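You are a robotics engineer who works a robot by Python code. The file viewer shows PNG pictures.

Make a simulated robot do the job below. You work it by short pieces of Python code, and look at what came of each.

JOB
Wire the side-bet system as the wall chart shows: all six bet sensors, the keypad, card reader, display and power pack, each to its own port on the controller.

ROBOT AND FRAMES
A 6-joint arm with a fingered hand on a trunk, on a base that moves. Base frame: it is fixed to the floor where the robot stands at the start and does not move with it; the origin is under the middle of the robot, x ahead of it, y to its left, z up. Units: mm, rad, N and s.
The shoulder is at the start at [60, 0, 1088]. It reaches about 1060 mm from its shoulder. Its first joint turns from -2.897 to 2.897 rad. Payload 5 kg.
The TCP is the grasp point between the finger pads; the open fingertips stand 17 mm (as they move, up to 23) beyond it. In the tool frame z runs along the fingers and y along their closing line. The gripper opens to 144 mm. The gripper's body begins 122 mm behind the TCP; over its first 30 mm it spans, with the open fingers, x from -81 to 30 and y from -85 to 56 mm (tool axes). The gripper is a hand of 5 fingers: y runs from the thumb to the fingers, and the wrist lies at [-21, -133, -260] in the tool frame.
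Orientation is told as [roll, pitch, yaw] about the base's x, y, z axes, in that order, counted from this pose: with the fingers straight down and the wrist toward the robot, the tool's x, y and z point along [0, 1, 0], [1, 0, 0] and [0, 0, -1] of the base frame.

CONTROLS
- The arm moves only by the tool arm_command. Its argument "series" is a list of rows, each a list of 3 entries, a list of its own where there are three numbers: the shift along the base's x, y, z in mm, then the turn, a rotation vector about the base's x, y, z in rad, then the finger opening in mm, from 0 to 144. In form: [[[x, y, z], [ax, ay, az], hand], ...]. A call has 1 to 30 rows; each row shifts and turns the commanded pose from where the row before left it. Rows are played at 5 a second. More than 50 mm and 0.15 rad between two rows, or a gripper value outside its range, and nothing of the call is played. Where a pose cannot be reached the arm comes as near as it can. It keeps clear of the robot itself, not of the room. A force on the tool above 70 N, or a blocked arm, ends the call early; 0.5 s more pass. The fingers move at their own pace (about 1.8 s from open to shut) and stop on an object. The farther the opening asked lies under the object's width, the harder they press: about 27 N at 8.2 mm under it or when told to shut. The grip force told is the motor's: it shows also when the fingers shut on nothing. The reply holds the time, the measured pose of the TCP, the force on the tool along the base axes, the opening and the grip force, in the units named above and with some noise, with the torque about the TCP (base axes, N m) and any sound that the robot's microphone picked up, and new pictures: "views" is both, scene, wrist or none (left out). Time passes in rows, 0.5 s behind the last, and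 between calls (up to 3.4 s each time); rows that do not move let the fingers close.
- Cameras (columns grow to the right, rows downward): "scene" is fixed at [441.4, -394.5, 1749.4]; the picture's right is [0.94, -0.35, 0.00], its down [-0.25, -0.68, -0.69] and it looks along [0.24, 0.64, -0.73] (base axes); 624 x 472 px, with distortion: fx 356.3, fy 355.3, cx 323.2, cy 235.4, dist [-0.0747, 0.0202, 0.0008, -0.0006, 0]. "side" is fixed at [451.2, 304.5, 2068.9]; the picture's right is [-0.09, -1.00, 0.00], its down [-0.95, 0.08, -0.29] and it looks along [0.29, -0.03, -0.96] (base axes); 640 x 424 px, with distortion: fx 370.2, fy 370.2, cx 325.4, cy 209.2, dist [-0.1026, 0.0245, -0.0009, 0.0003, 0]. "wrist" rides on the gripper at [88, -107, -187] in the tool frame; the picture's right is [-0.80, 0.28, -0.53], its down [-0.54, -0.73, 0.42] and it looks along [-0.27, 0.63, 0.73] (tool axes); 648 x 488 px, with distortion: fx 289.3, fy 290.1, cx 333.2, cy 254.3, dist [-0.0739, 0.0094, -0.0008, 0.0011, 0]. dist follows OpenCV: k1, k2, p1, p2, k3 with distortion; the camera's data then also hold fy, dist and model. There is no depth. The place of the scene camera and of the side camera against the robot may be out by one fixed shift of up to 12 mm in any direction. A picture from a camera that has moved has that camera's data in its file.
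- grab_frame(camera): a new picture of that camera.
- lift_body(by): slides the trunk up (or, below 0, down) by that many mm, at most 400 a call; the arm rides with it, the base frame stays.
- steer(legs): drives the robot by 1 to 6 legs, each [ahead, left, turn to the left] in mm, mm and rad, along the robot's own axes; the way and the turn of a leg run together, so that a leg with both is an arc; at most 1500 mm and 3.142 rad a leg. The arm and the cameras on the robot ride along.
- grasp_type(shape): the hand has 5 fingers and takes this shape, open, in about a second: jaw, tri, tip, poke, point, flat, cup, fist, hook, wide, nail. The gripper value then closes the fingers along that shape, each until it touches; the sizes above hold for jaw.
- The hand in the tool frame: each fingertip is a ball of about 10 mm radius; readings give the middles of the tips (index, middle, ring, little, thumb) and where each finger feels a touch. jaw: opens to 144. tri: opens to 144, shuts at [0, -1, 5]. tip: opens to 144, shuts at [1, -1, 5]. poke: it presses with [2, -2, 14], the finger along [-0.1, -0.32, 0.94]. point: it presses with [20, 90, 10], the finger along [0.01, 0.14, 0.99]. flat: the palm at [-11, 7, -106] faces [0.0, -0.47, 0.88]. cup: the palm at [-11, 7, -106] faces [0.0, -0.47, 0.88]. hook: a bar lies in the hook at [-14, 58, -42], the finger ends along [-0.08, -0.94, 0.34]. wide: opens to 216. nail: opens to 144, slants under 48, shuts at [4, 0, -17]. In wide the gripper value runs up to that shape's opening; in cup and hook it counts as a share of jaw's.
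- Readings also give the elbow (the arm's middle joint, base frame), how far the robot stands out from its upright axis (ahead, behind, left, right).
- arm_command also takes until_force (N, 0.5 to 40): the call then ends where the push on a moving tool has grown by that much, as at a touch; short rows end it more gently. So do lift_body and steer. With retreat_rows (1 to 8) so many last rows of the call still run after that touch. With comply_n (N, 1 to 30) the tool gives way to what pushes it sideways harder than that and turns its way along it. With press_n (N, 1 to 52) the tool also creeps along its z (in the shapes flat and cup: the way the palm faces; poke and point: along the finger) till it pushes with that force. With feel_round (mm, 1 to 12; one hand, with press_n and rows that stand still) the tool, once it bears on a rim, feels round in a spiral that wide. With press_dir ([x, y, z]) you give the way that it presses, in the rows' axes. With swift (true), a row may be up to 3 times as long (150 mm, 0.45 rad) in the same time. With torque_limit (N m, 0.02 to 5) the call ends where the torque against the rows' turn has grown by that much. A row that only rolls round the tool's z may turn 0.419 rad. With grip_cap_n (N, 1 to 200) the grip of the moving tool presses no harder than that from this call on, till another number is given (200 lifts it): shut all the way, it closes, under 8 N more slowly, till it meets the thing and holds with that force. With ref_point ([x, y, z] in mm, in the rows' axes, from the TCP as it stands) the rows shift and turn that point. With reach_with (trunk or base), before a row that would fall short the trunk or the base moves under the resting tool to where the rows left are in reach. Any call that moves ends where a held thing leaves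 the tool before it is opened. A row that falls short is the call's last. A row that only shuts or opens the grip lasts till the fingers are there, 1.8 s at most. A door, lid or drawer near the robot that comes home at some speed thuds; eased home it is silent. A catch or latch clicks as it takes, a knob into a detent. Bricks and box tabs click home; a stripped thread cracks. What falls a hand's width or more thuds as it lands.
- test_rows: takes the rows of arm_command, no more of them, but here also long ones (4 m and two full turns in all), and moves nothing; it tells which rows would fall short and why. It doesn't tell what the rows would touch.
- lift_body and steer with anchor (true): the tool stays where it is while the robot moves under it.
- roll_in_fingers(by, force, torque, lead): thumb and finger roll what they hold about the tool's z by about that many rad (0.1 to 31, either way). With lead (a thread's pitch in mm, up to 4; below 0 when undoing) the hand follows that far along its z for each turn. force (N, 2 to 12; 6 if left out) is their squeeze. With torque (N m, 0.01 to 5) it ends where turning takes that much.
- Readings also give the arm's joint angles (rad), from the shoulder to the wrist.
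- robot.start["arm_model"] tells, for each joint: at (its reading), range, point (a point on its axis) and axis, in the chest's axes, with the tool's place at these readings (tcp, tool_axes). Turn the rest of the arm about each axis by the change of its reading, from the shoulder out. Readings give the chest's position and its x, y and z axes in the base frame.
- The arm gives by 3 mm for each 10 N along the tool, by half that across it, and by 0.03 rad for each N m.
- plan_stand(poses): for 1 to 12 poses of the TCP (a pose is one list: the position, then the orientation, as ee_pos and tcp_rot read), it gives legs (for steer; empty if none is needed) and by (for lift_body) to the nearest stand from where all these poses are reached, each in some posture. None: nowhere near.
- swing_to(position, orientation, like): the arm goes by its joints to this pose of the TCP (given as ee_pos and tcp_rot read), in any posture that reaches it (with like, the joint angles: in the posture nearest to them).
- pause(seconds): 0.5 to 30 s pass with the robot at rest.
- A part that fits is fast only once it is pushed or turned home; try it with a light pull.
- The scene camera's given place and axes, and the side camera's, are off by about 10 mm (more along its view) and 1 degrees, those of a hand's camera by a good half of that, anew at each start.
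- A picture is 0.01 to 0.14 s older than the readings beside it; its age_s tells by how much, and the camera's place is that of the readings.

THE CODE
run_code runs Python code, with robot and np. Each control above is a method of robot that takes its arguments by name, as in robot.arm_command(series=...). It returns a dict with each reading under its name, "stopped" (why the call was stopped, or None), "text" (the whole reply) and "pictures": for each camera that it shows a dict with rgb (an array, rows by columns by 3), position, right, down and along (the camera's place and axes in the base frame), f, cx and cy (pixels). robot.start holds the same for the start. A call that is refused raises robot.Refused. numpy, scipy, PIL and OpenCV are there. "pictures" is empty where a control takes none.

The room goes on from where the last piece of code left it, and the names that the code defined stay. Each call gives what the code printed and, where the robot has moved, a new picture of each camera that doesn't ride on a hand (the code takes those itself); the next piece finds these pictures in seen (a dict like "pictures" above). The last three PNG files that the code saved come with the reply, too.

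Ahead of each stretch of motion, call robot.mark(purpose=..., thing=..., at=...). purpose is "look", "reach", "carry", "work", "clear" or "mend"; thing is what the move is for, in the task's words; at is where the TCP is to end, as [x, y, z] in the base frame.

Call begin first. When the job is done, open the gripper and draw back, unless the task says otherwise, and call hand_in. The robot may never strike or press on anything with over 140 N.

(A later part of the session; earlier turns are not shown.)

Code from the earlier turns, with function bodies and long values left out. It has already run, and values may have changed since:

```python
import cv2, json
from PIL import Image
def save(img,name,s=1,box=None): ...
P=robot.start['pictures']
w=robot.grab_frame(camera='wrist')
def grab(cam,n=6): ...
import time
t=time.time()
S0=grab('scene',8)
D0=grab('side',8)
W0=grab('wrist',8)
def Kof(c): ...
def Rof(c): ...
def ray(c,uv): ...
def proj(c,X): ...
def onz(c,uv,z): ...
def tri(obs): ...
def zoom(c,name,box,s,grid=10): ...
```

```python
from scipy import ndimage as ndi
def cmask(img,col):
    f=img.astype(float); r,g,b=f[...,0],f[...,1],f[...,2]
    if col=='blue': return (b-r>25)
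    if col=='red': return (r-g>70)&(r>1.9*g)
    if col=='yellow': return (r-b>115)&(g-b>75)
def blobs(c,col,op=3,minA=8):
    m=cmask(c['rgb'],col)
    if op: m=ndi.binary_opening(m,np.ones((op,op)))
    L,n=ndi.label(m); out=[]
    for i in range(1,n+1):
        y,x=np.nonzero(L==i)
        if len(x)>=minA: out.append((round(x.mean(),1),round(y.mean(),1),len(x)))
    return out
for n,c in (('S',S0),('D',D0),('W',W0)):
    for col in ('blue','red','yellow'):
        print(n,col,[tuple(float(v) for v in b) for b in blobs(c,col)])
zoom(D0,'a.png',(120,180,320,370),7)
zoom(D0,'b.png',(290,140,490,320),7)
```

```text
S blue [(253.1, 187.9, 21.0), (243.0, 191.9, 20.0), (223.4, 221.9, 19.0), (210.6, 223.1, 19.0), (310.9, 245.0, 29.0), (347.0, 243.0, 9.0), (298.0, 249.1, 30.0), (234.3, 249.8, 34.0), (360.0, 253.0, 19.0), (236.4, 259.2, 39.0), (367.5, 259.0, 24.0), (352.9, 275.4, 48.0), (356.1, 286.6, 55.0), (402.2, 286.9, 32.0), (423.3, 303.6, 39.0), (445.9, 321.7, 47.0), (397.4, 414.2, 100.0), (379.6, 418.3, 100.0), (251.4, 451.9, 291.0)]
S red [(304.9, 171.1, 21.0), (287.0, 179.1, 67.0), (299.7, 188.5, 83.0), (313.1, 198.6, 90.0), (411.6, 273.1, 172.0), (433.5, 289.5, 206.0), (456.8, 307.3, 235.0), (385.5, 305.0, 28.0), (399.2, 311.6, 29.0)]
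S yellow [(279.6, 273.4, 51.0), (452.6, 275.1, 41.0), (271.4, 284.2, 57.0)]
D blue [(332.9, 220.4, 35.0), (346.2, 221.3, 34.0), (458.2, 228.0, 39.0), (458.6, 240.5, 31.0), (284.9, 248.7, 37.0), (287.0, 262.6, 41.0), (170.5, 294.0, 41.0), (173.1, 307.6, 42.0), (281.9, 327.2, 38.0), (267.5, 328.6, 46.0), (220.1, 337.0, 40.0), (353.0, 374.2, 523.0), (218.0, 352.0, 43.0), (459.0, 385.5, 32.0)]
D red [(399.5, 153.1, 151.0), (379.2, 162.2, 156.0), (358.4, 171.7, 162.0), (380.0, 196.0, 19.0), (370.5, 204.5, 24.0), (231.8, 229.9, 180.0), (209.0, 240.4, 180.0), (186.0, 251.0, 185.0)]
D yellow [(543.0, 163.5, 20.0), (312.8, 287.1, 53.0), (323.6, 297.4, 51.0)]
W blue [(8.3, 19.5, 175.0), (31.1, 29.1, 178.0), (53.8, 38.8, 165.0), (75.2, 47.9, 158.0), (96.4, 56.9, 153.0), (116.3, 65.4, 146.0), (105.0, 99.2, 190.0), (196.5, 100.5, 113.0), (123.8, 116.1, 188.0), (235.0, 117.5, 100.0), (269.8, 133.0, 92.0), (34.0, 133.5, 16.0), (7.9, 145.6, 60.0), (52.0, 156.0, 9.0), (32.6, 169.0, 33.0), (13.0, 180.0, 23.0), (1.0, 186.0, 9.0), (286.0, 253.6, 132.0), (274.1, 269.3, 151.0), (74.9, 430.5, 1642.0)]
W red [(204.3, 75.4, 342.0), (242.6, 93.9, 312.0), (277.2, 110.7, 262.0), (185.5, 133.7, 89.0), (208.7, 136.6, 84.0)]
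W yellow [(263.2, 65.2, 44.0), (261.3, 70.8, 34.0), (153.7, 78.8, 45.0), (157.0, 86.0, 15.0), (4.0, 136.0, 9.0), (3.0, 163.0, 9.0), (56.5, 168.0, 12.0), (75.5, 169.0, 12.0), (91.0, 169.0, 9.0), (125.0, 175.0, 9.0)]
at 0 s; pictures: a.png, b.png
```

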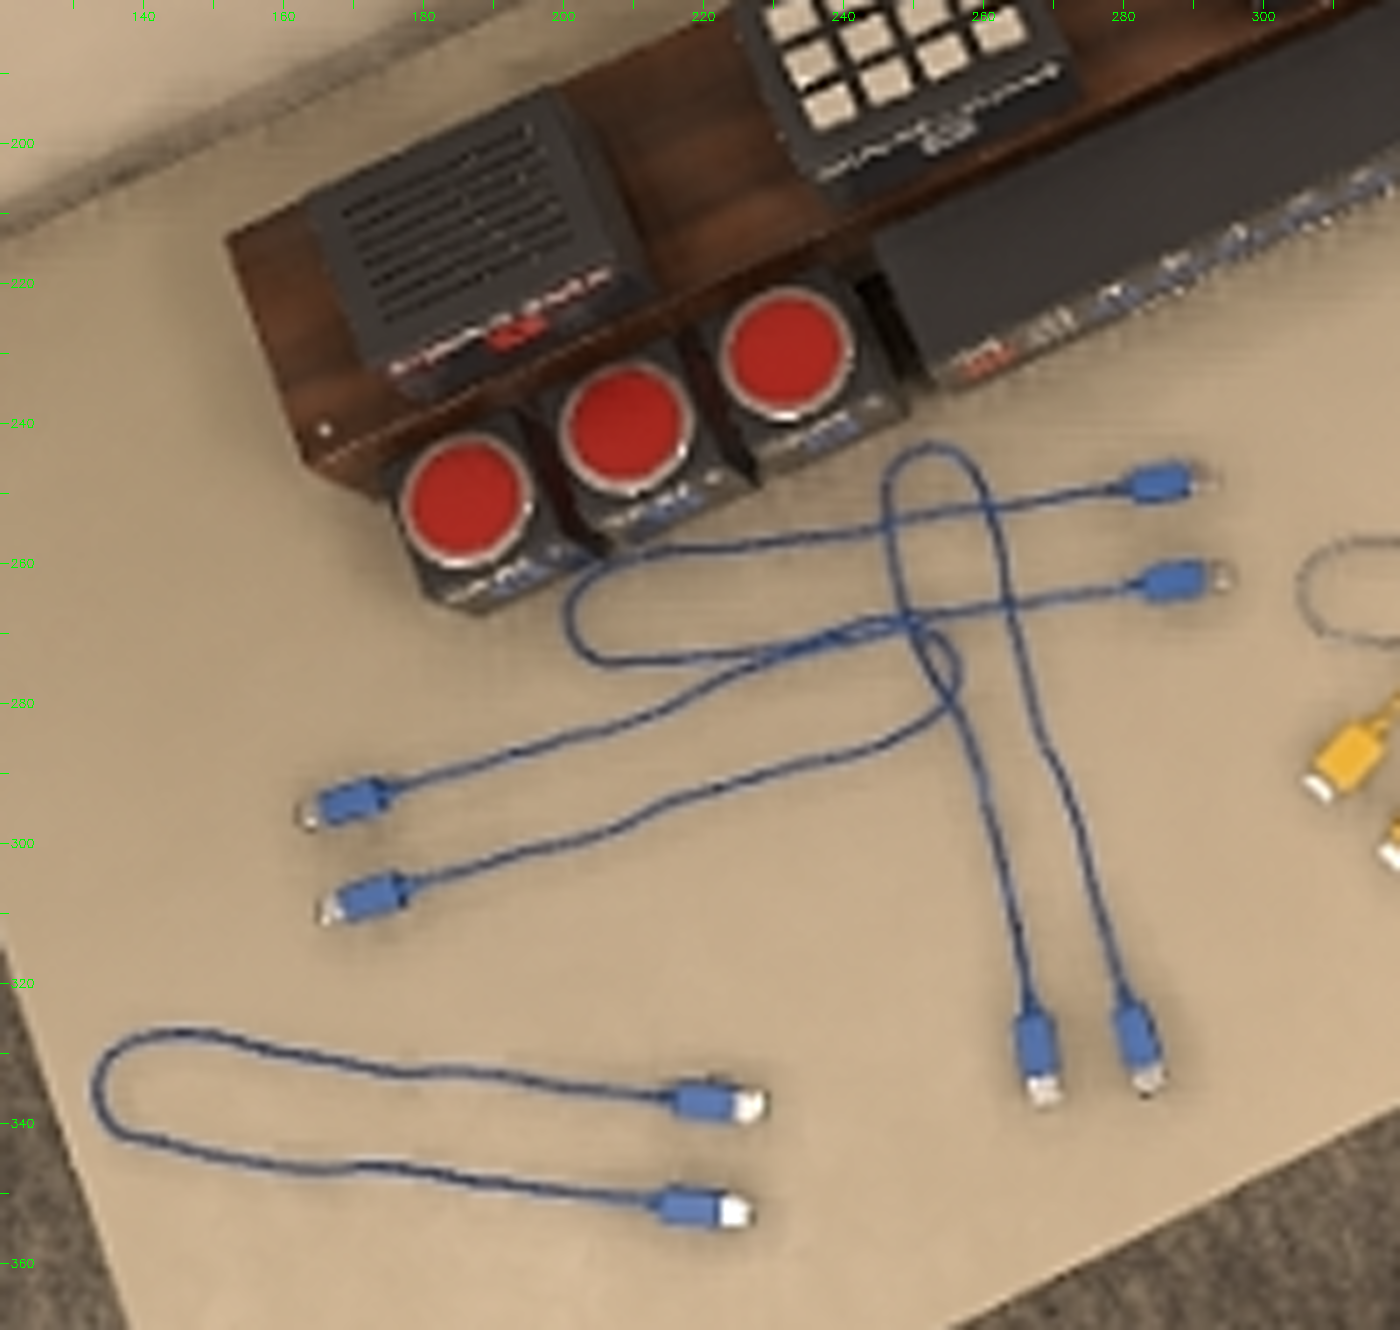

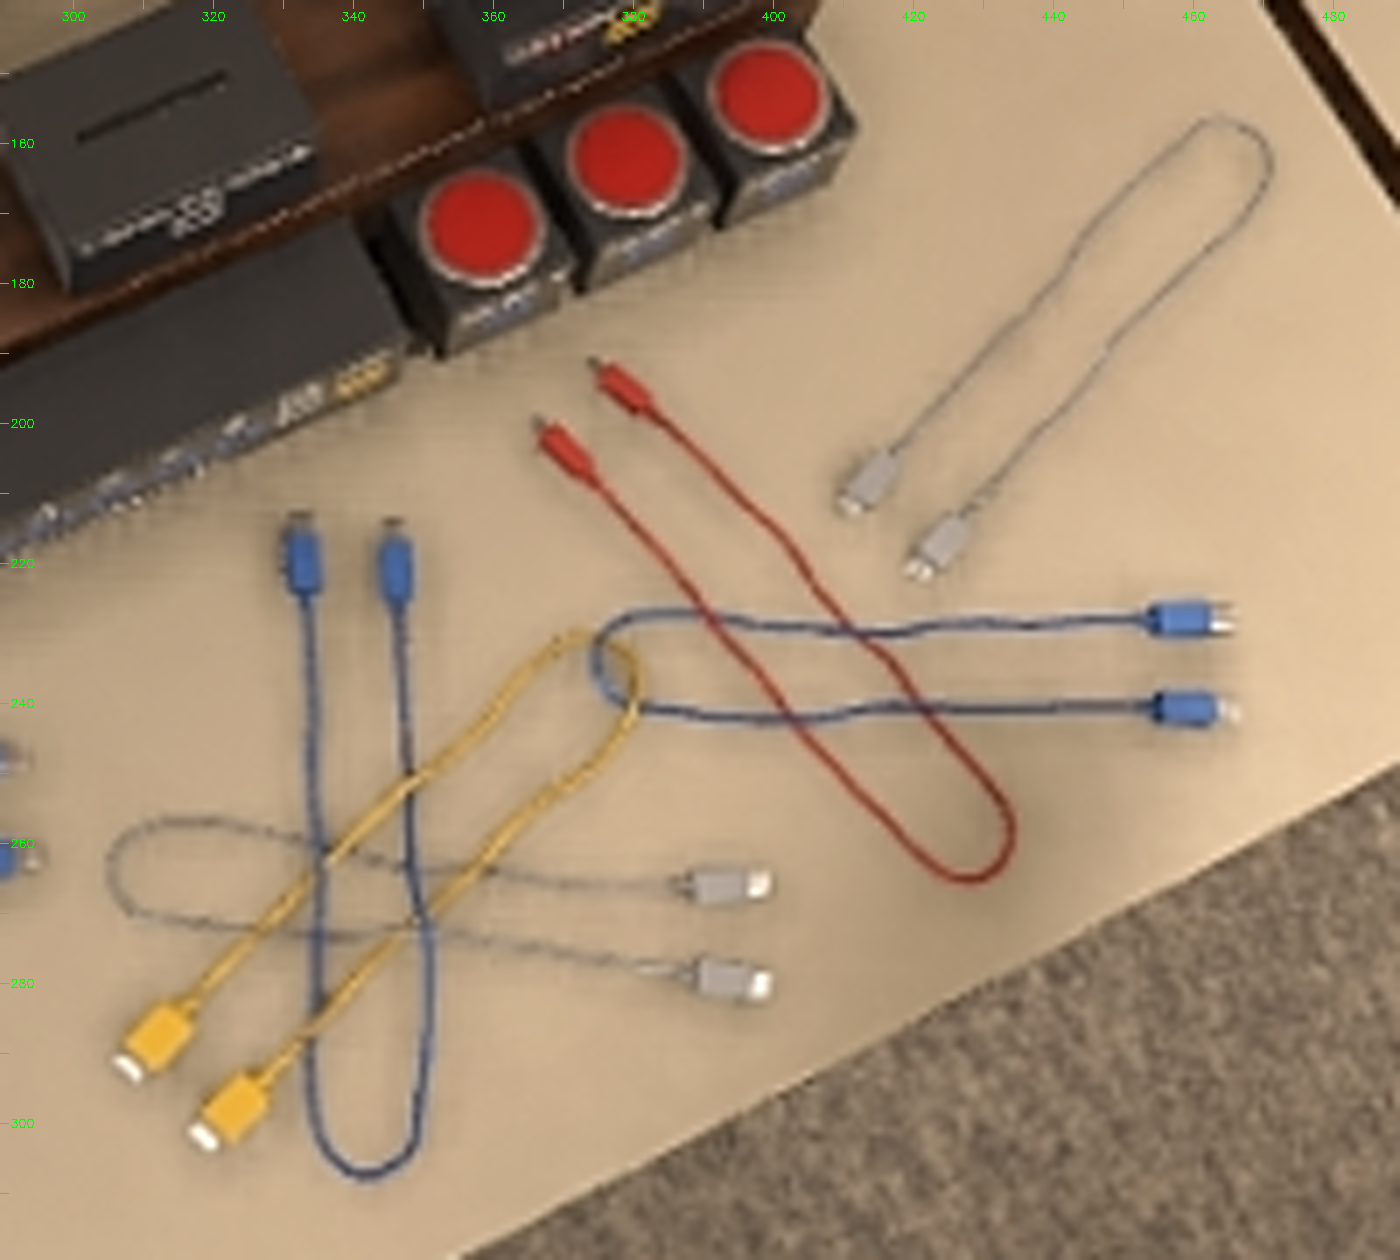

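```python
from scipy.optimize import least_squares
from scipy.spatial.transform import Rotation as Rot
np.set_printoptions(precision=2,suppress=True,linewidth=160)
def zp(box,s,x,y): return (box[0]+(x+.5)/s-.5, box[1]+(y+.5)/s-.5)
sA=lambda x,y: zp((270,140),6,x,y); wA=lambda x,y: zp((0,0),4,x,y)
dA=lambda x,y: zp((120,180),7,x,y); dB=lambda x,y: zp((290,140),7,x,y)
OB={
'b1a':dict(S=(223.4,221.9),D=(220.1,337.0)),'b1b':dict(S=(210.6,223.1),D=(218.0,352.0)),
'b2a':dict(S=(253.1,187.9),D=(170.5,294.0)),'b2b':dict(S=(243.0,191.9),D=(173.1,307.6)),
'b3a':dict(S=(310.9,245.0),D=(284.9,248.7)),'b3b':dict(S=(298.0,249.1),D=(287.0,262.6)),
'b4a':dict(S=(234.3,249.8),D=(267.5,328.6)),'b4b':dict(S=(236.4,259.2),D=(281.9,327.2)),
'b5a':dict(S=(352.9,275.4),D=(332.9,220.4),W=(105.0,99.2)),'b5b':dict(S=(356.1,286.6),D=(346.2,221.3),W=(123.8,116.1)),
'b6a':dict(S=(397.4,414.2),D=(458.2,228.0),W=(286.0,253.6)),'b6b':dict(S=(379.6,418.3),D=(458.6,240.5),W=(274.1,269.3)),
'ra':dict(S=(385.5,305.0),D=(370.5,204.5),W=(185.5,133.7)),'rb':dict(S=(399.2,311.6),D=(380.0,196.0),W=(208.7,136.6)),
'ya':dict(S=(279.0,273.4),D=(312.5,287.4)),'yb':dict(S=(271.0,284.2),D=(323.2,297.6)),
'g1a':dict(S=zp((190,120),4,525,886),D=dB(717,887),W=wA(513,878)),'g1b':dict(S=zp((190,120),4,461,903),D=dB(722,980),W=wA(418,950)),
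'g2a':dict(S=zp((190,120),4,848,930),D=dB(874,476),W=wA(980,744)),'g2b':dict(S=zp((190,120),4,823,987),D=dB(942,543),W=wA(998,822)),
'bt1':dict(S=(287.0,179.1),D=(186.0,251.0)),'bt2':dict(S=(299.7,188.5),D=(209.0,240.4)),'bt3':dict(S=(313.1,198.6),D=(231.8,229.9)),
'bt4':dict(S=(411.6,273.1),D=(358.4,171.7),W=(204.3,75.4)),'bt5':dict(S=(433.5,289.5),D=(379.2,162.2),W=(242.6,93.9)),'bt6':dict(S=(456.8,307.3),D=(399.5,153.1),W=(277.2,110.7)),
'S1':dict(S=sA(66,302),D=dA(512,577)),'S2':dict(S=sA(140,362),D=dA(672,504)),'S3':dict(S=sA(220,424),D=dA(830,432)),
'S4':dict(S=(402.2,286.9),W=(196.5,100.5)),'S5':dict(S=(423.3,303.6),W=(235.0,117.5)),'S6':dict(S=(445.9,321.7),W=(269.8,133.0)),
'DC':dict(S=sA(305,494),D=dA(988,358)),'U1':dict(S=sA(342,524),D=dA(1048,330)),
'A':dict(S=sA(379,554),W=(8.0,19.5)),'B':dict(S=sA(418,585),W=(31.1,29.1)),'C':dict(S=sA(457,616),W=(53.8,38.8)),'D':dict(S=sA(498,649),W=(75.2,47.9)),'E':dict(S=sA(541,682),W=(96.4,56.9)),'F':dict(S=sA(585,716),W=(116.3,65.4)),
'U2':dict(S=sA(630,751),W=wA(543,298),D=dB(300,406)),'TV':dict(S=sA(676,787),W=wA(617,332),D=dB(360,380)),
'PP':dict(S=sA(212,189),D=dA(516,332)),'KP':dict(S=sA(441,353),D=dA(950,137)),'CR':dict(S=sA(729,552),D=dB(197,213),W=wA(578,29)),'JD':dict(S=sA(1098,813),D=dB(632,22),W=wA(1051,273)),
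}
def adj(c,p):
    q=dict(c); R=Rof(c)@Rot.from_rotvec(p[3:6]).as_matrix().T
    q['position']=c['position']+p[:3]; q['right'],q['down'],q['along']=R; return q
C0=dict(S=S0,D=D0,W=W0); names=list(OB)
X0=np.array([tri([(C0[k],uv) for k,uv in OB[n].items()])[0] for n in names])
for n,x in zip(names,X0): print(n,x,tri([(C0[k],uv) for k,uv in OB[n].items()])[1]) if n in('b1a','b5a','b6a','TV','JD') else 0
def res(p):
    cs={k:adj(C0[k],p[6*i:6*i+6]) for i,k in enumerate('SDW')}
    X=p[19:].reshape(-1,3); r=[]
    for k in 'SDW':
        idx=[i for i,n in enumerate(names) if k in OB[n]]
        r.append(((proj(cs[k],X[idx])-np.array([OB[names[i]][k] for i in idx]))/0.5).ravel())
    r.append(p[0:3]/10);r.append(p[3:6]/.012);r.append(p[6:9]/10);r.append(p[9:12]/.012);r.append(p[12:15]/4);r.append(p[15:18]/.007)
    r.append((X[:20,2]-p[18])/1.0)
    return np.concatenate(r)
p0=np.concatenate([np.zeros(18),[X0[:20,2].mean()],X0.ravel()])
so=least_squares(res,p0,loss='soft_l1',x_scale='jac')
print(so.cost,so.x[:19].round(4))
CS={k:adj(C0[k],so.x[6*i:6*i+6]) for i,k in enumerate('SDW')}
XP=dict(zip(names,so.x[19:].reshape(-1,3)))
for n in names: print(n,XP[n],[np.round(proj(CS[k],XP[n])[0]-uv,1).tolist() for k,uv in OB[n].items()])
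```

```text
b1a [426.86 657.44 793.76] [array([ 0.7, -0.2]), array([0. , 0.9])]
b5a [785.33 248.84 821.14] [array([-0.3, -5.3]), array([0.2, 1.5]), array([6.9, 7.8])]
b6a [ 724.07 -192.63  807.45] [array([ 2.6, -5.1]), array([-0.,  1.]), array([1.2, 5.3])]
TV [871.72 213.4  848.1 ] [array([-0.3, -5.1]), array([5.4, 7.2]), array([0. , 1.4])]
JD [1015.45   68.58  937.2 ] [array([-0.5, -5.9]), array([0.4, 0.7]), array([2.7, 7.3])]
10.593431559402308 [  4.8    7.21  -1.67   0.02  -0.     0.01  -5.82   2.04   2.09  -0.01   0.01  -0.     0.11  -1.32  -0.06  -0.     0.    -0.01 844.54]
b1a [418.69 638.91 844.52] [[-0.2, 0.0], [0.0, -0.1]]
b1b [372.88 647.24 844.67] [[-0.0, 0.3], [-0.1, -0.1]]
b2a [565.97 802.25 844.51] [[0.0, -0.1], [0.0, 0.0]]
b2b [521.48 792.54 844.39] [[-0.1, -0.3], [0.1, -0.1]]
b3a [687.54 415.28 844.69] [[0.1, 0.2], [-0.2, 0.0]]
b3b [639.99 411.38 844.77] [[0.1, 0.4], [-0.3, 0.1]]
b4a [433.3  485.61 844.45] [[-0.0, -0.1], [0.1, -0.0]]
b4b [433.34 439.76 844.57] [[0.2, -0.0], [-0.0, 0.2]]
b5a [772.27 244.71 844.61] [[0.1, -0.1], [0.1, -0.1], [-0.1, 0.1]]
b5b [764.47 200.09 844.66] [[0.2, -0.0], [-0.1, 0.1], [-0.0, 0.1]]
b6a [ 706.93 -183.93  844.7 ] [[0.1, -0.0], [-0.3, 0.1], [0.0, 0.1]]
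b6b [ 662.56 -177.53  844.61] [[0.1, 0.1], [-0.1, 0.2], [-0.0, -0.0]]
ra [818.22 107.88 844.12] [[-0.4, 0.1], [0.3, -0.1], [0.1, -0.4]]
rb [846.84  73.15 844.84] [[-0.1, -0.1], [-0.4, -0.2], [0.1, 0.4]]
ya [551.62 332.58 844.6 ] [[0.0, 0.1], [-0.1, 0.0]]
yb [516.39 300.09 844.48] [[-0.1, -0.0], [0.1, -0.1]]
g1a [597.94  62.36 844.34] [[-0.2, 0.2], [0.3, -0.2], [-0.1, -0.2]]
g1b [553.54  66.68 844.48] [[0.0, -0.4], [0.1, -0.0], [0.0, 0.1]]
g2a [792.9  -43.55 844.4 ] [[0.1, -0.0], [0.1, 0.2], [-0.0, -0.1]]
g2b [757.27 -73.4  844.3 ] [[-0.3, 0.0], [0.4, -0.3], [-0.0, -0.1]]
bt1 [693.89 728.6  906.91] [[-0.2, 0.0], [0.0, -0.1]]
bt2 [722.68 652.86 908.04] [[-0.2, 0.1], [0.0, -0.2]]
bt3 [751.22 577.72 908.71] [[-0.1, 0.0], [0.0, -0.1]]
bt4 [917.07 145.97 910.2 ] [[0.1, -0.0], [0.1, -0.0], [-0.1, 0.0]]
bt5 [946.52  71.1  909.72] [[-0.1, 0.0], [-0.0, -0.1], [0.0, 0.0]]
bt6 [975.25  -3.79 909.83] [[-0.2, -0.2], [-0.1, -0.2], [0.2, 0.2]]
S1 [662.83 719.42 868.55] [[0.0, -0.0], [0.0, 0.0]]
S2 [691.46 642.51 869.12] [[0.1, -0.0], [-0.0, 0.1]]
S3 [720.09 566.06 870.85] [[-0.0, 0.0], [0.0, -0.0]]
S4 [884.77 133.36 872.35] [[-0.0, -0.1], [0.0, 0.1]]
S5 [913.71  58.1  872.56] [[0.0, 0.0], [-0.0, -0.0]]
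S6 [942.38 -16.98 872.94] [[-0.0, -0.1], [0.0, 0.0]]
DC [749.48 489.72 869.87] [[0.2, -0.1], [-0.0, 0.2]]
U1 [761.98 460.82 866.91] [[0.1, -0.0], [-0.0, 0.1]]
A [770.47 421.84 874.59] [[0.1, 0.2], [-0.0, -0.0]]
B [781.92 392.17 875.29] [[-0.1, -0.2], [0.1, 0.1]]
C [793.43 361.17 875.7 ] [[-0.1, -0.1], [0.0, 0.0]]
D [805.23 330.83 875.63] [[-0.1, -0.2], [0.1, 0.1]]
E [817.83 299.95 875.24] [[-0.0, -0.1], [0.0, 0.0]]
F [830.5  269.94 874.45] [[-0.0, -0.0], [0.0, 0.0]]
U2 [844.36 240.77 871.59] [[0.2, 0.1], [0.0, -0.1], [-0.1, 0.3]]
TV [856.31 209.91 870.48] [[0.2, 0.4], [-0.1, -0.2], [-0.0, 0.1]]
PP [757.6  688.53 956.4 ] [[0.0, -0.0], [-0.0, 0.0]]
KP [833.29 490.22 954.71] [[0.0, -0.0], [-0.0, 0.0]]
CR [913.99 284.57 956.12] [[0.3, 0.2], [-0.1, 0.4], [0.0, -0.1]]
JD [995.97  68.53 957.99] [[0.1, 0.0], [0.2, -0.1], [-0.2, -0.0]]
at 0 s; pictures: none, as the robot has not moved
```

```python
d=XP['bt1']-XP['bt6']; TH=np.arctan2(d[1],d[0])-np.pi/2; print('TH',TH,np.degrees(TH))
def frames(th):
    return np.array([[np.cos(th),np.sin(th),0],[-np.sin(th),np.cos(th),0],[0,0,1.]])
RT=frames(TH)
toT=lambda X: np.array(X,float)@RT.T
toB=lambda X: np.array(X,float)@RT
for n in names: print(n,toT(XP[n]))
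def ortho(c,z,u0,u1,v0,v1,s=1.0,grid=50):
    # picture: up=+u, left=+v
    us=np.arange(u1,u0,-1/s); vs=np.arange(v1,v0,-1/s)
    U,V=np.meshgrid(us,vs,indexing='ij'); X=toB(np.stack([U,V,np.full_like(U,z)],-1).reshape(-1,3))
    uv=fproj(c,X).reshape(U.shape+(2,)).astype(np.float32)
    im=cv2.remap(c['rgb'],uv[...,0],uv[...,1],cv2.INTER_CUBIC)
    if grid:
        for u in np.arange(np.ceil(u0/grid)*grid,u1,grid):
            y=int((u1-u)*s); cv2.line(im,(0,y),(10,y),(0,255,0),1); cv2.putText(im,'%d'%u,(12,y+4),0,.4,(0,160,0),1)
        for v in np.arange(np.ceil(v0/grid)*grid,v1,grid):
            x=int((v1-v)*s); cv2.line(im,(x,0),(x,10),(0,255,0),1); cv2.putText(im,'%d'%v,(x-12,22),0,.4,(0,160,0),1)
    return im
def fproj(c,X):
    Y=(np.asarray(X,float)-c['position'])@Rof(c).T
    z=np.maximum(Y[...,2],1e-3); x=Y[...,0]/z; y=Y[...,1]/z; r2=np.minimum(x*x+y*y,3.5)
    k1,k2,p1,p2,k3=c['dist']; g=1+k1*r2+k2*r2*r2
    xd=x*g+2*p1*x*y+p2*(r2+2*x*x); yd=y*g+p1*(r2+2*y*y)+2*p2*x*y
    return np.stack([c['f']*xd+c['cx'],c['fy']*yd+c['cy']],-1)
Image.fromarray(ortho(CS['D'],840,200,1150,-750,750,1.0)).save('a.png')
Image.fromarray(ortho(CS['W'],846,520,880,-420,60,3.0)).save('b.png')
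AM=robot.start['arm_model']; JI=[0,1,3,4,5,6]
AP=np.array(AM['point'])[JI]; AA=np.array(AM['axis'])[JI]; AA/=np.linalg.norm(AA,axis=1)[:,None]; AQ=np.array(AM['at'])[JI]; AR=np.array(AM['range'])[JI]
def rod(a,t):
    K=np.array([[0,-a[2],a[1]],[a[2],0,-a[0]],[-a[1],a[0],0]]); return np.eye(3)+np.sin(t)*K+(1-np.cos(t))*K@K
def fk(q,full=False):
    R=np.eye(3);t=np.zeros(3);ps=[];axs=[]
    for i in range(6):
        ps.append(R@AP[i]+t); axs.append(R@AA[i])
        Ri=rod(AA[i],q[i]-AQ[i]); t=t+R@(AP[i]-Ri@AP[i]); R=R@Ri
    p=R@np.array(AM['tcp'])+t; Rt=R@np.array(AM['tool_axes']).T
    return (p,Rt,np.array(ps),np.array(axs)) if full else (p,Rt)
def ik(p,R,q0,it=60):
    q=np.array(q0,float)
    for k in range(it):
        pp,RR,ps,axs=fk(q,True)
        e=np.concatenate([p-pp,300*Rot.from_matrix(R@RR.T).as_rotvec()])
        if np.linalg.norm(e)<.05: break
        J=np.vstack([np.cross(axs,pp-ps).T,300*axs.T])
        dq=J.T@np.linalg.solve(J@J.T+25*np.eye(6),e); m=np.abs(dq).max()
        if m>.3: dq*=.3/m
        q=np.clip(q+dq,AR[:,0],AR[:,1])
    return q,np.linalg.norm(e)
R0=np.array([[0,1,0],[1,0,0],[0,0,-1.]]).T
def Rrpy(r): return Rot.from_euler('xyz',r).as_matrix()@R0
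def rpyR(R): return Rot.from_matrix(R@R0.T).as_euler('xyz')
print(AP,AA)
```

```text
TH 0.36679175926774166 21.015619766220095
b1a [619.96 446.26 844.52]
b1b [580.19 470.47 844.67]
b2a [816.03 545.92 844.51]
b2b [771.02 552.81 844.39]
b3a [790.73 141.09 844.69]
b3b [744.95 154.5  844.77]
b4a [578.63 297.92 844.45]
b4b [562.22 255.11 844.57]
b5a [808.66 -48.52 844.61]
b5b [785.37 -87.37 844.66]
b6a [ 593.94 -425.21  844.7 ]
b6b [ 554.82 -403.33  844.61]
ra [ 802.48 -192.73  844.12]
rb [ 816.75 -235.41  844.84]
ya [634.2  112.63 844.6 ]
yb [589.66  94.94 844.48]
g1a [ 580.53 -156.22  844.34]
g1b [ 540.63 -136.27  844.48]
g2a [ 724.54 -325.01  844.4 ]
g2b [ 680.57 -340.09  844.3 ]
bt1 [909.02 431.29 906.91]
bt2 [908.74 350.26 908.04]
bt3 [908.44 269.89 908.71]
bt4 [ 908.42 -192.62  910.2 ]
bt5 [ 909.06 -273.08  909.72]
bt6 [ 909.02 -353.28  909.83]
S1 [876.74 433.86 868.55]
S2 [875.88 351.8  869.12]
S3 [875.19 270.16 870.85]
S4 [ 873.74 -192.81  872.35]
S5 [ 873.77 -273.44  872.56]
S6 [ 873.61 -353.81  872.94]
DC [875.25 188.37 869.87]
U1 [876.55 156.9  866.91]
A [870.5  117.47 874.59]
B [870.55  85.67 875.29]
C [870.18  52.61 875.7 ]
D [870.31  20.05 875.63]
E [871.   -13.3  875.24]
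F [872.07 -45.85 874.45]
U2 [874.55 -78.05 871.59]
TV [ 874.63 -111.15  870.48]
PP [954.13 371.04 956.4 ]
KP [953.66 158.77 954.71]
CR [955.25 -62.14 956.12]
JD [ 954.29 -293.21  957.99]
[[  59.7    0.  -171.4]
 [  59.6    0.     0.3]
 [  21.1   27.9  353. ]
 [ 131.9  -52.5  359.5]
 [ 351.1 -211.6  292.8]
 [ 393.2 -211.6  236.9]] [[ 0.    0.   -1.  ]
 [ 0.59  0.81  0.  ]
 [ 0.59  0.81  0.  ]
 [ 0.79 -0.57 -0.24]
 [ 0.93  0.37  0.07]
 [ 0.6  -0.   -0.8 ]]
at 0 s; pictures: a.png, b.png
```

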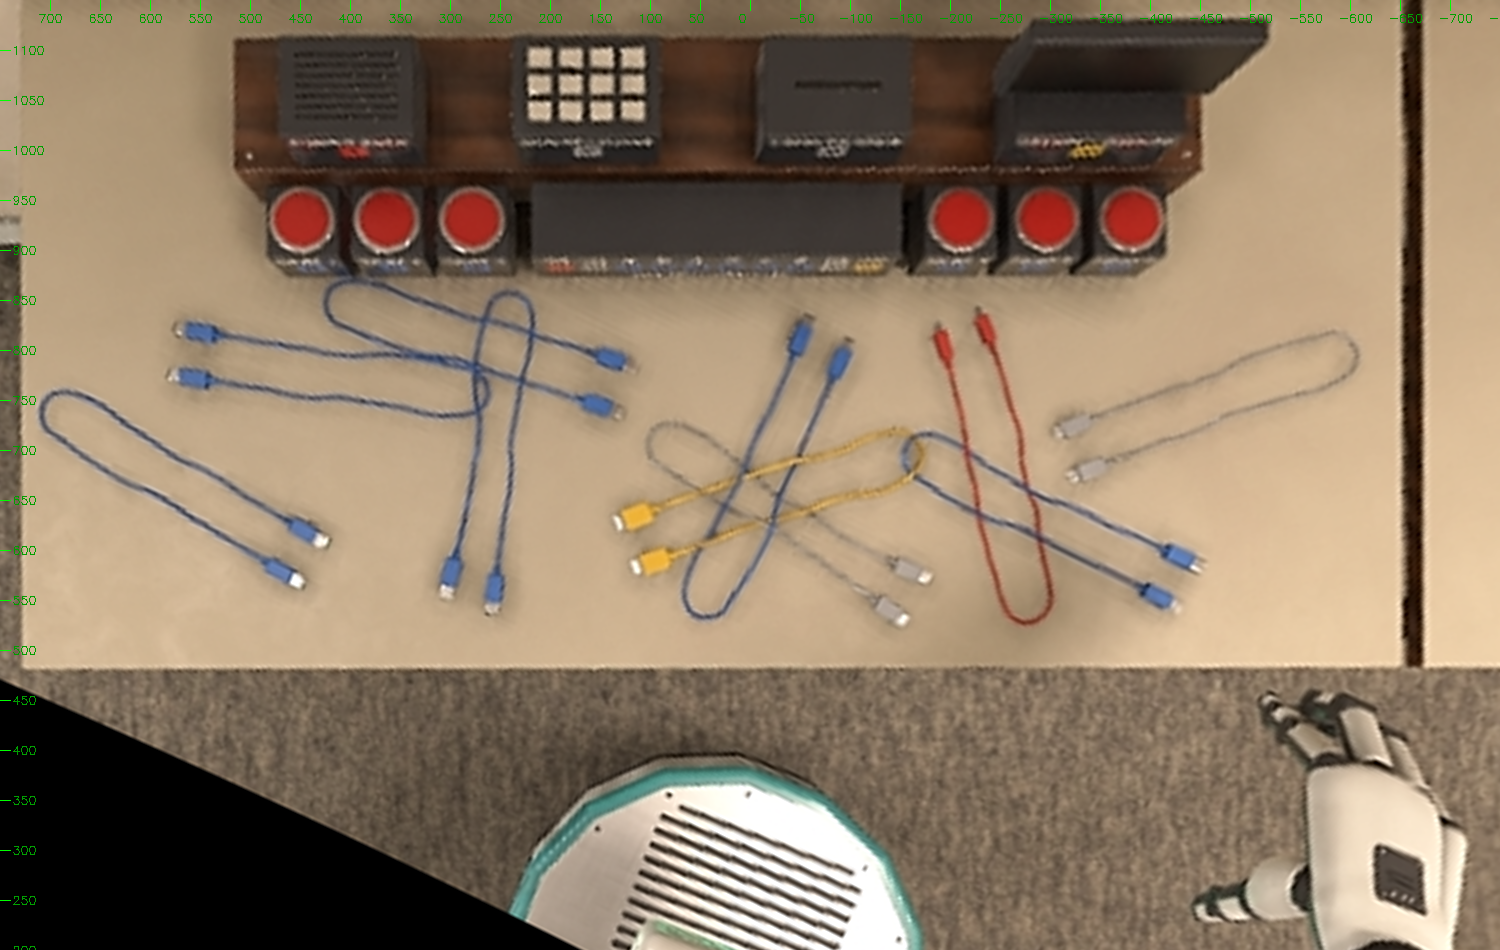

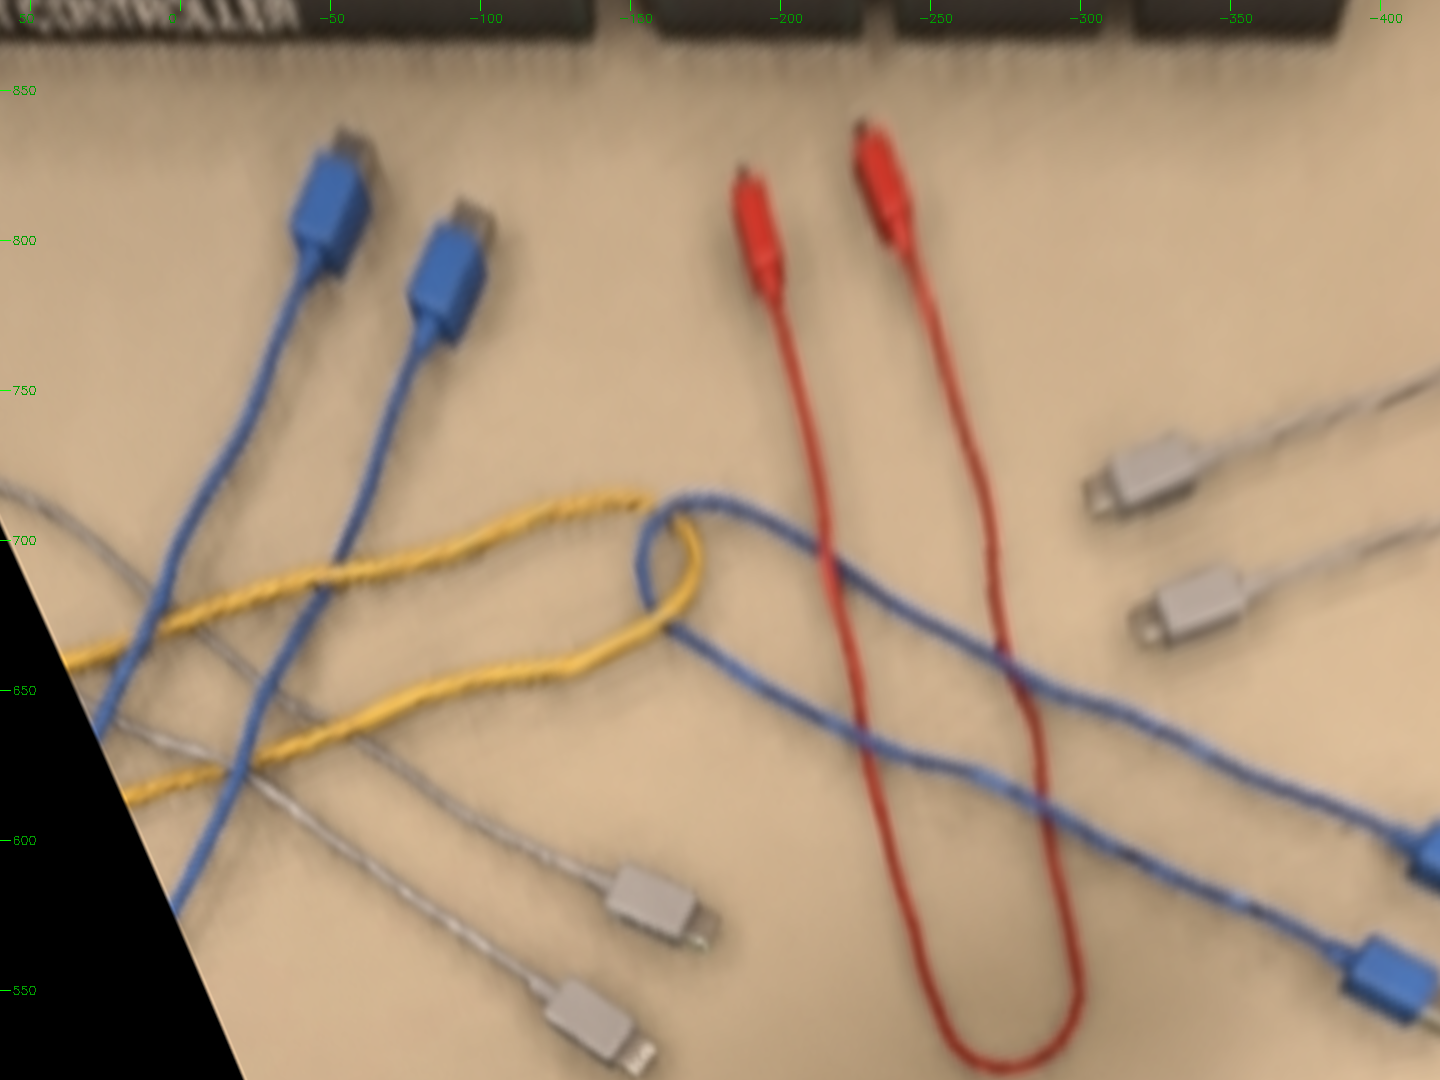

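```python
def RH(h,tilt=0):  # tool x along table heading h (deg), z down ; in table axes
    h=np.radians(h); x=np.array([np.cos(h),np.sin(h),0]); z=np.array([0,0,-1.]); R=np.stack([x,np.cross(z,x),z],1)
    return R@rod(np.array([0,1.,0]),np.radians(tilt))
def track(q,p0,R0_,p1,R1,n=12):
    rv=Rot.from_matrix(R1@R0_.T).as_rotvec()
    for i in range(1,n+1):
        q,e=ik(p0+(p1-p0)*i/n,Rot.from_rotvec(rv*i/n).as_matrix()@R0_,q,20)
    return q,e
def yawrange(st,P,zc=1088):
    c=np.array([st[0],st[1],zc]); p0,Rs=fk(AQ)
    q,e=track(AQ,p0,Rs,np.array([560,0,-200.]),RH(0))
    p=np.array(P,float)-c
    q,e=track(q,np.array([560,0,-200.]),RH(0),p,RH(0))
    if e>1: return None
    out=[]
    for sg in(-1,1):
        qq=q.copy();h=0
        while abs(h)<300:
            q2,e=ik(p,RH(h+sg*5),qq,25)
            if e>1 or np.abs(q2-qq).max()>.6: break
            qq=q2;h+=sg*5
        out.append(h)
    return out,q.round(2)
for st,zc in (((150,150),1088),((250,150),1088),((250,150),1170),((300,120),1170)):
    print(st,zc)
    for n in ['S1','S6','PP','JD','D']:
        P=toT(XP[n])-[18,0,0]; print(' ',n,yawrange(st,P,zc))
    for n in ['b1b','b2a','b3a','b4b','b6a','b6b','g1b','g2a','yb','rb']:
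        print(' ',n,yawrange(st,toT(XP[n]),zc))
for z in (900,1000,1100): print(z,[toT(onz(CS['D'],uv,z)) for uv in ((378,403),(468,393))])
```

```text
(150, 150) 1088
  S1 ([-5, 215], array([-0.59,  1.21,  0.58, -1.27,  2.14,  1.43]))
  S6 ([-20, 105], array([ 0.54,  1.05,  0.86, -0.99,  1.16,  1.03]))
  PP None
  JD None
  D ([-70, 195], array([-0.01,  0.71,  1.46, -1.1 ,  1.31,  1.59]))
  b1b ([-85, 125], array([-0.91,  0.63,  1.67, -0.89,  1.67,  2.16]))
  b2a None
  b3a ([-130, 85], array([-0.22,  0.64,  1.66, -1.08,  1.32,  1.83]))
  b4b ([-105, 45], array([-0.62,  0.29,  2.23, -0.94,  1.31,  2.22]))
  b6a ([-95, 145], array([ 0.88,  0.63,  1.67, -1.08,  0.57,  1.31]))
  b6b ([-120, 25], array([ 0.91,  0.54,  1.83, -1.17,  0.51,  1.42]))
  g1b ([-165, 40], array([ 0.46,  0.16,  2.42, -1.4 ,  0.71,  1.98]))
  g2a ([-75, 150], array([ 0.61,  0.7 ,  1.56, -1.1 ,  0.8 ,  1.41]))
  yb ([-130, 30], array([-0.21,  0.2 ,  2.36, -1.12,  1.09,  2.12]))
  rb ([-55, 155], array([ 0.41,  0.79,  1.39, -1.09,  1.  ,  1.42]))
(250, 150) 1088
  S1 ([-105, 115], array([-0.67,  0.86,  1.21, -1.07,  1.84,  1.8 ]))
  S6 ([-55, 130], array([ 0.61,  0.77,  1.36, -1.02,  0.9 ,  1.23]))
  PP ([-25, 225], array([-0.53,  0.87,  0.97, -1.23,  2.03,  1.47]))
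  JD ([-35, 125], array([ 0.47,  0.79,  1.1 , -1.01,  1.21,  1.05]))
  D ([-140, 70], array([-0.01,  0.47,  1.85, -1.12,  1.17,  1.76]))
  b1b ([-75, 110], array([-1.07,  0.51,  1.87, -0.78,  1.61,  2.32]))
  b2a ([-30, 120], array([-0.83,  1.05,  0.93, -1.11,  2.04,  1.78]))
  b3a ([-125, 80], array([-0.26,  0.43,  2.01, -1.08,  1.22,  2.  ]))
  b4b ([-100, 15], array([-0.8 ,  0.13,  2.46, -0.85,  1.29,  2.36]))
  b6a ([-135, 20], array([ 1.03,  0.51,  1.88, -1.18,  0.41,  1.39]))
  b6b ([-195, 15], array([ 1.08,  0.43,  2.02, -1.3 ,  0.36,  1.51]))
  g1b None
  g2a ([-140, 35], array([ 0.71,  0.52,  1.86, -1.21,  0.64,  1.55]))
  yb None
  rb ([-115, 45], array([ 0.48,  0.58,  1.76, -1.17,  0.83,  1.59]))
(250, 150) 1170
  S1 ([-100, 110], array([-0.67,  0.98,  1.21, -1.01,  1.69,  1.92]))
  S6 ([-55, 130], array([ 0.61,  0.89,  1.36, -1.1 ,  0.8 ,  1.4 ]))
  PP ([-30, 225], array([-0.53,  0.95,  1.04, -1.13,  1.85,  1.64]))
  JD ([-35, 130], array([ 0.47,  0.87,  1.16, -1.03,  1.08,  1.21]))
  D ([-140, 70], array([-0.01,  0.62,  1.86, -1.16,  1.04,  1.95]))
  b1b ([-70, 115], array([-1.07,  0.68,  1.86, -0.72,  1.43,  2.44]))
  b2a ([-35, 120], array([-0.83,  1.17,  0.91, -1.03,  1.9 ,  1.9 ]))
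  b3a ([-125, 75], array([-0.26,  0.61,  2.  , -1.11,  1.07,  2.19]))
  b4b ([-95, 20], array([-0.8 ,  0.39,  2.44, -0.85,  1.04,  2.58]))
  b6a ([-135, 20], array([ 1.03,  0.67,  1.87, -1.59,  0.36,  1.85]))
  b6b ([-195, 15], array([ 1.08,  0.61,  2.  , -1.84,  0.34,  2.08]))
  g1b None
  g2a ([-155, 35], array([ 0.72,  0.69,  1.85, -1.43,  0.57,  1.85]))
  yb None
  rb ([-115, 45], array([ 0.48,  0.74,  1.75, -1.3 ,  0.74,  1.82]))
(300, 120) 1170
  S1 ([-95, 115], array([-0.75,  0.93,  1.3 , -0.97,  1.68,  2.01]))
  S6 ([-85, 40], array([ 0.62,  0.76,  1.62, -1.2 ,  0.71,  1.58]))
  PP ([-60, 230], array([-0.61,  0.86,  1.19, -1.09,  1.82,  1.75]))
  JD ([-65, 155], array([ 0.47,  0.71,  1.45, -1.07,  0.98,  1.36]))
  D ([-135, 70], array([-0.07,  0.53,  2.02, -1.17,  1.02,  2.06]))
  b1b ([-65, 120], array([-1.18,  0.69,  1.84, -0.67,  1.46,  2.49]))
  b2a ([-85, 125], array([-0.91,  1.14,  0.98, -0.99,  1.9 ,  1.98]))
  b3a ([-120, 80], array([-0.36,  0.54,  2.13, -1.08,  1.06,  2.29]))
  b4b ([-85, 15], array([-0.98,  0.37,  2.47, -0.73,  1.06,  2.65]))
  b6a ([-195, 15], array([ 1.09,  0.59,  2.04, -1.92,  0.34,  2.15]))
  b6b ([-195, 10], array([ 1.15,  0.53,  2.16, -2.18,  0.33,  2.38]))
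  g1b None
  g2a ([-175, 30], array([ 0.74,  0.59,  2.04, -1.62,  0.54,  2.06]))
  yb None
  rb ([-165, 45], array([ 0.47,  0.63,  1.96, -1.41,  0.7 ,  1.99]))
900 [array([239.61,  86.83, 900.  ]), array([ 139.79, -166.16,  900.  ])]
1000 [array([ 264.04,   90.21, 1000.  ]), array([ 172.75, -141.17, 1000.  ])]
1100 [array([ 288.47,   93.59, 1100.  ]), array([ 205.7 , -116.19, 1100.  ])]
at 0 s; pictures: none, as the robot has not moved
```

```python
robot.mark(purpose='reach',thing='plug of a blue sensor lead',at=[764,200,850])
r=robot.grasp_type(shape='nail'); print(r['text'])
W1=grab('wrist',4); zoom(W1,'a.png',(250,120,648,488),3)
S1=grab('scene',4); zoom(S1,'b.png',(160,300,420,472),5)
D1=grab('side',4); zoom(D1,'c.png',(320,220,640,424),4)
print(fproj(CS['D'],[[60,0,1088],[0,0,300],[0,0,900],[60,0,917]]))
```

```text
time: 0.9
ee_pos: [485.2, -190.4, 1121.6]
tcp_rot: [-0.001, -0.001, -0.003]
wrist_force: [0.0, -0.4, 0.0]
torque: [0.01, 0.02, 0.02]
gripper_width: 139.9
grip_force: 0.1
shape: nail
fingertips: [[0.5, 76.0, 6.4], [-13.2, -4.5, -59.7], [-36.5, -10.1, -75.5], [-52.4, -12.7, -79.0], [-0.3, -82.6, 2.9]]
joint angles: [0.628, -0.246, 0.0, 2.058, 0.229, 0.984, -1.127]
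elbow: [19.6, 26.4, 1438.7]
trunk travel left (down, up): [-497.0, 93.0]
robot x, y, heading: [3.4, -0.2, 0.002]
stands out: [574.0, 319.0, 319.0, 319.0]
chest position: [0.9, -0.4, 1088.1]
chest axes: [[1.0, 0.0, -0.0003], [0.0, 1.0, 0.0], [0.0003, 0.0, 1.0]]
[[463.3  468.34]
 [400.97 415.52]
 [442.85 466.04]
 [441.77 445.91]]
at 1 s; pictures: scene, side, a.png, b.png, c.png
```

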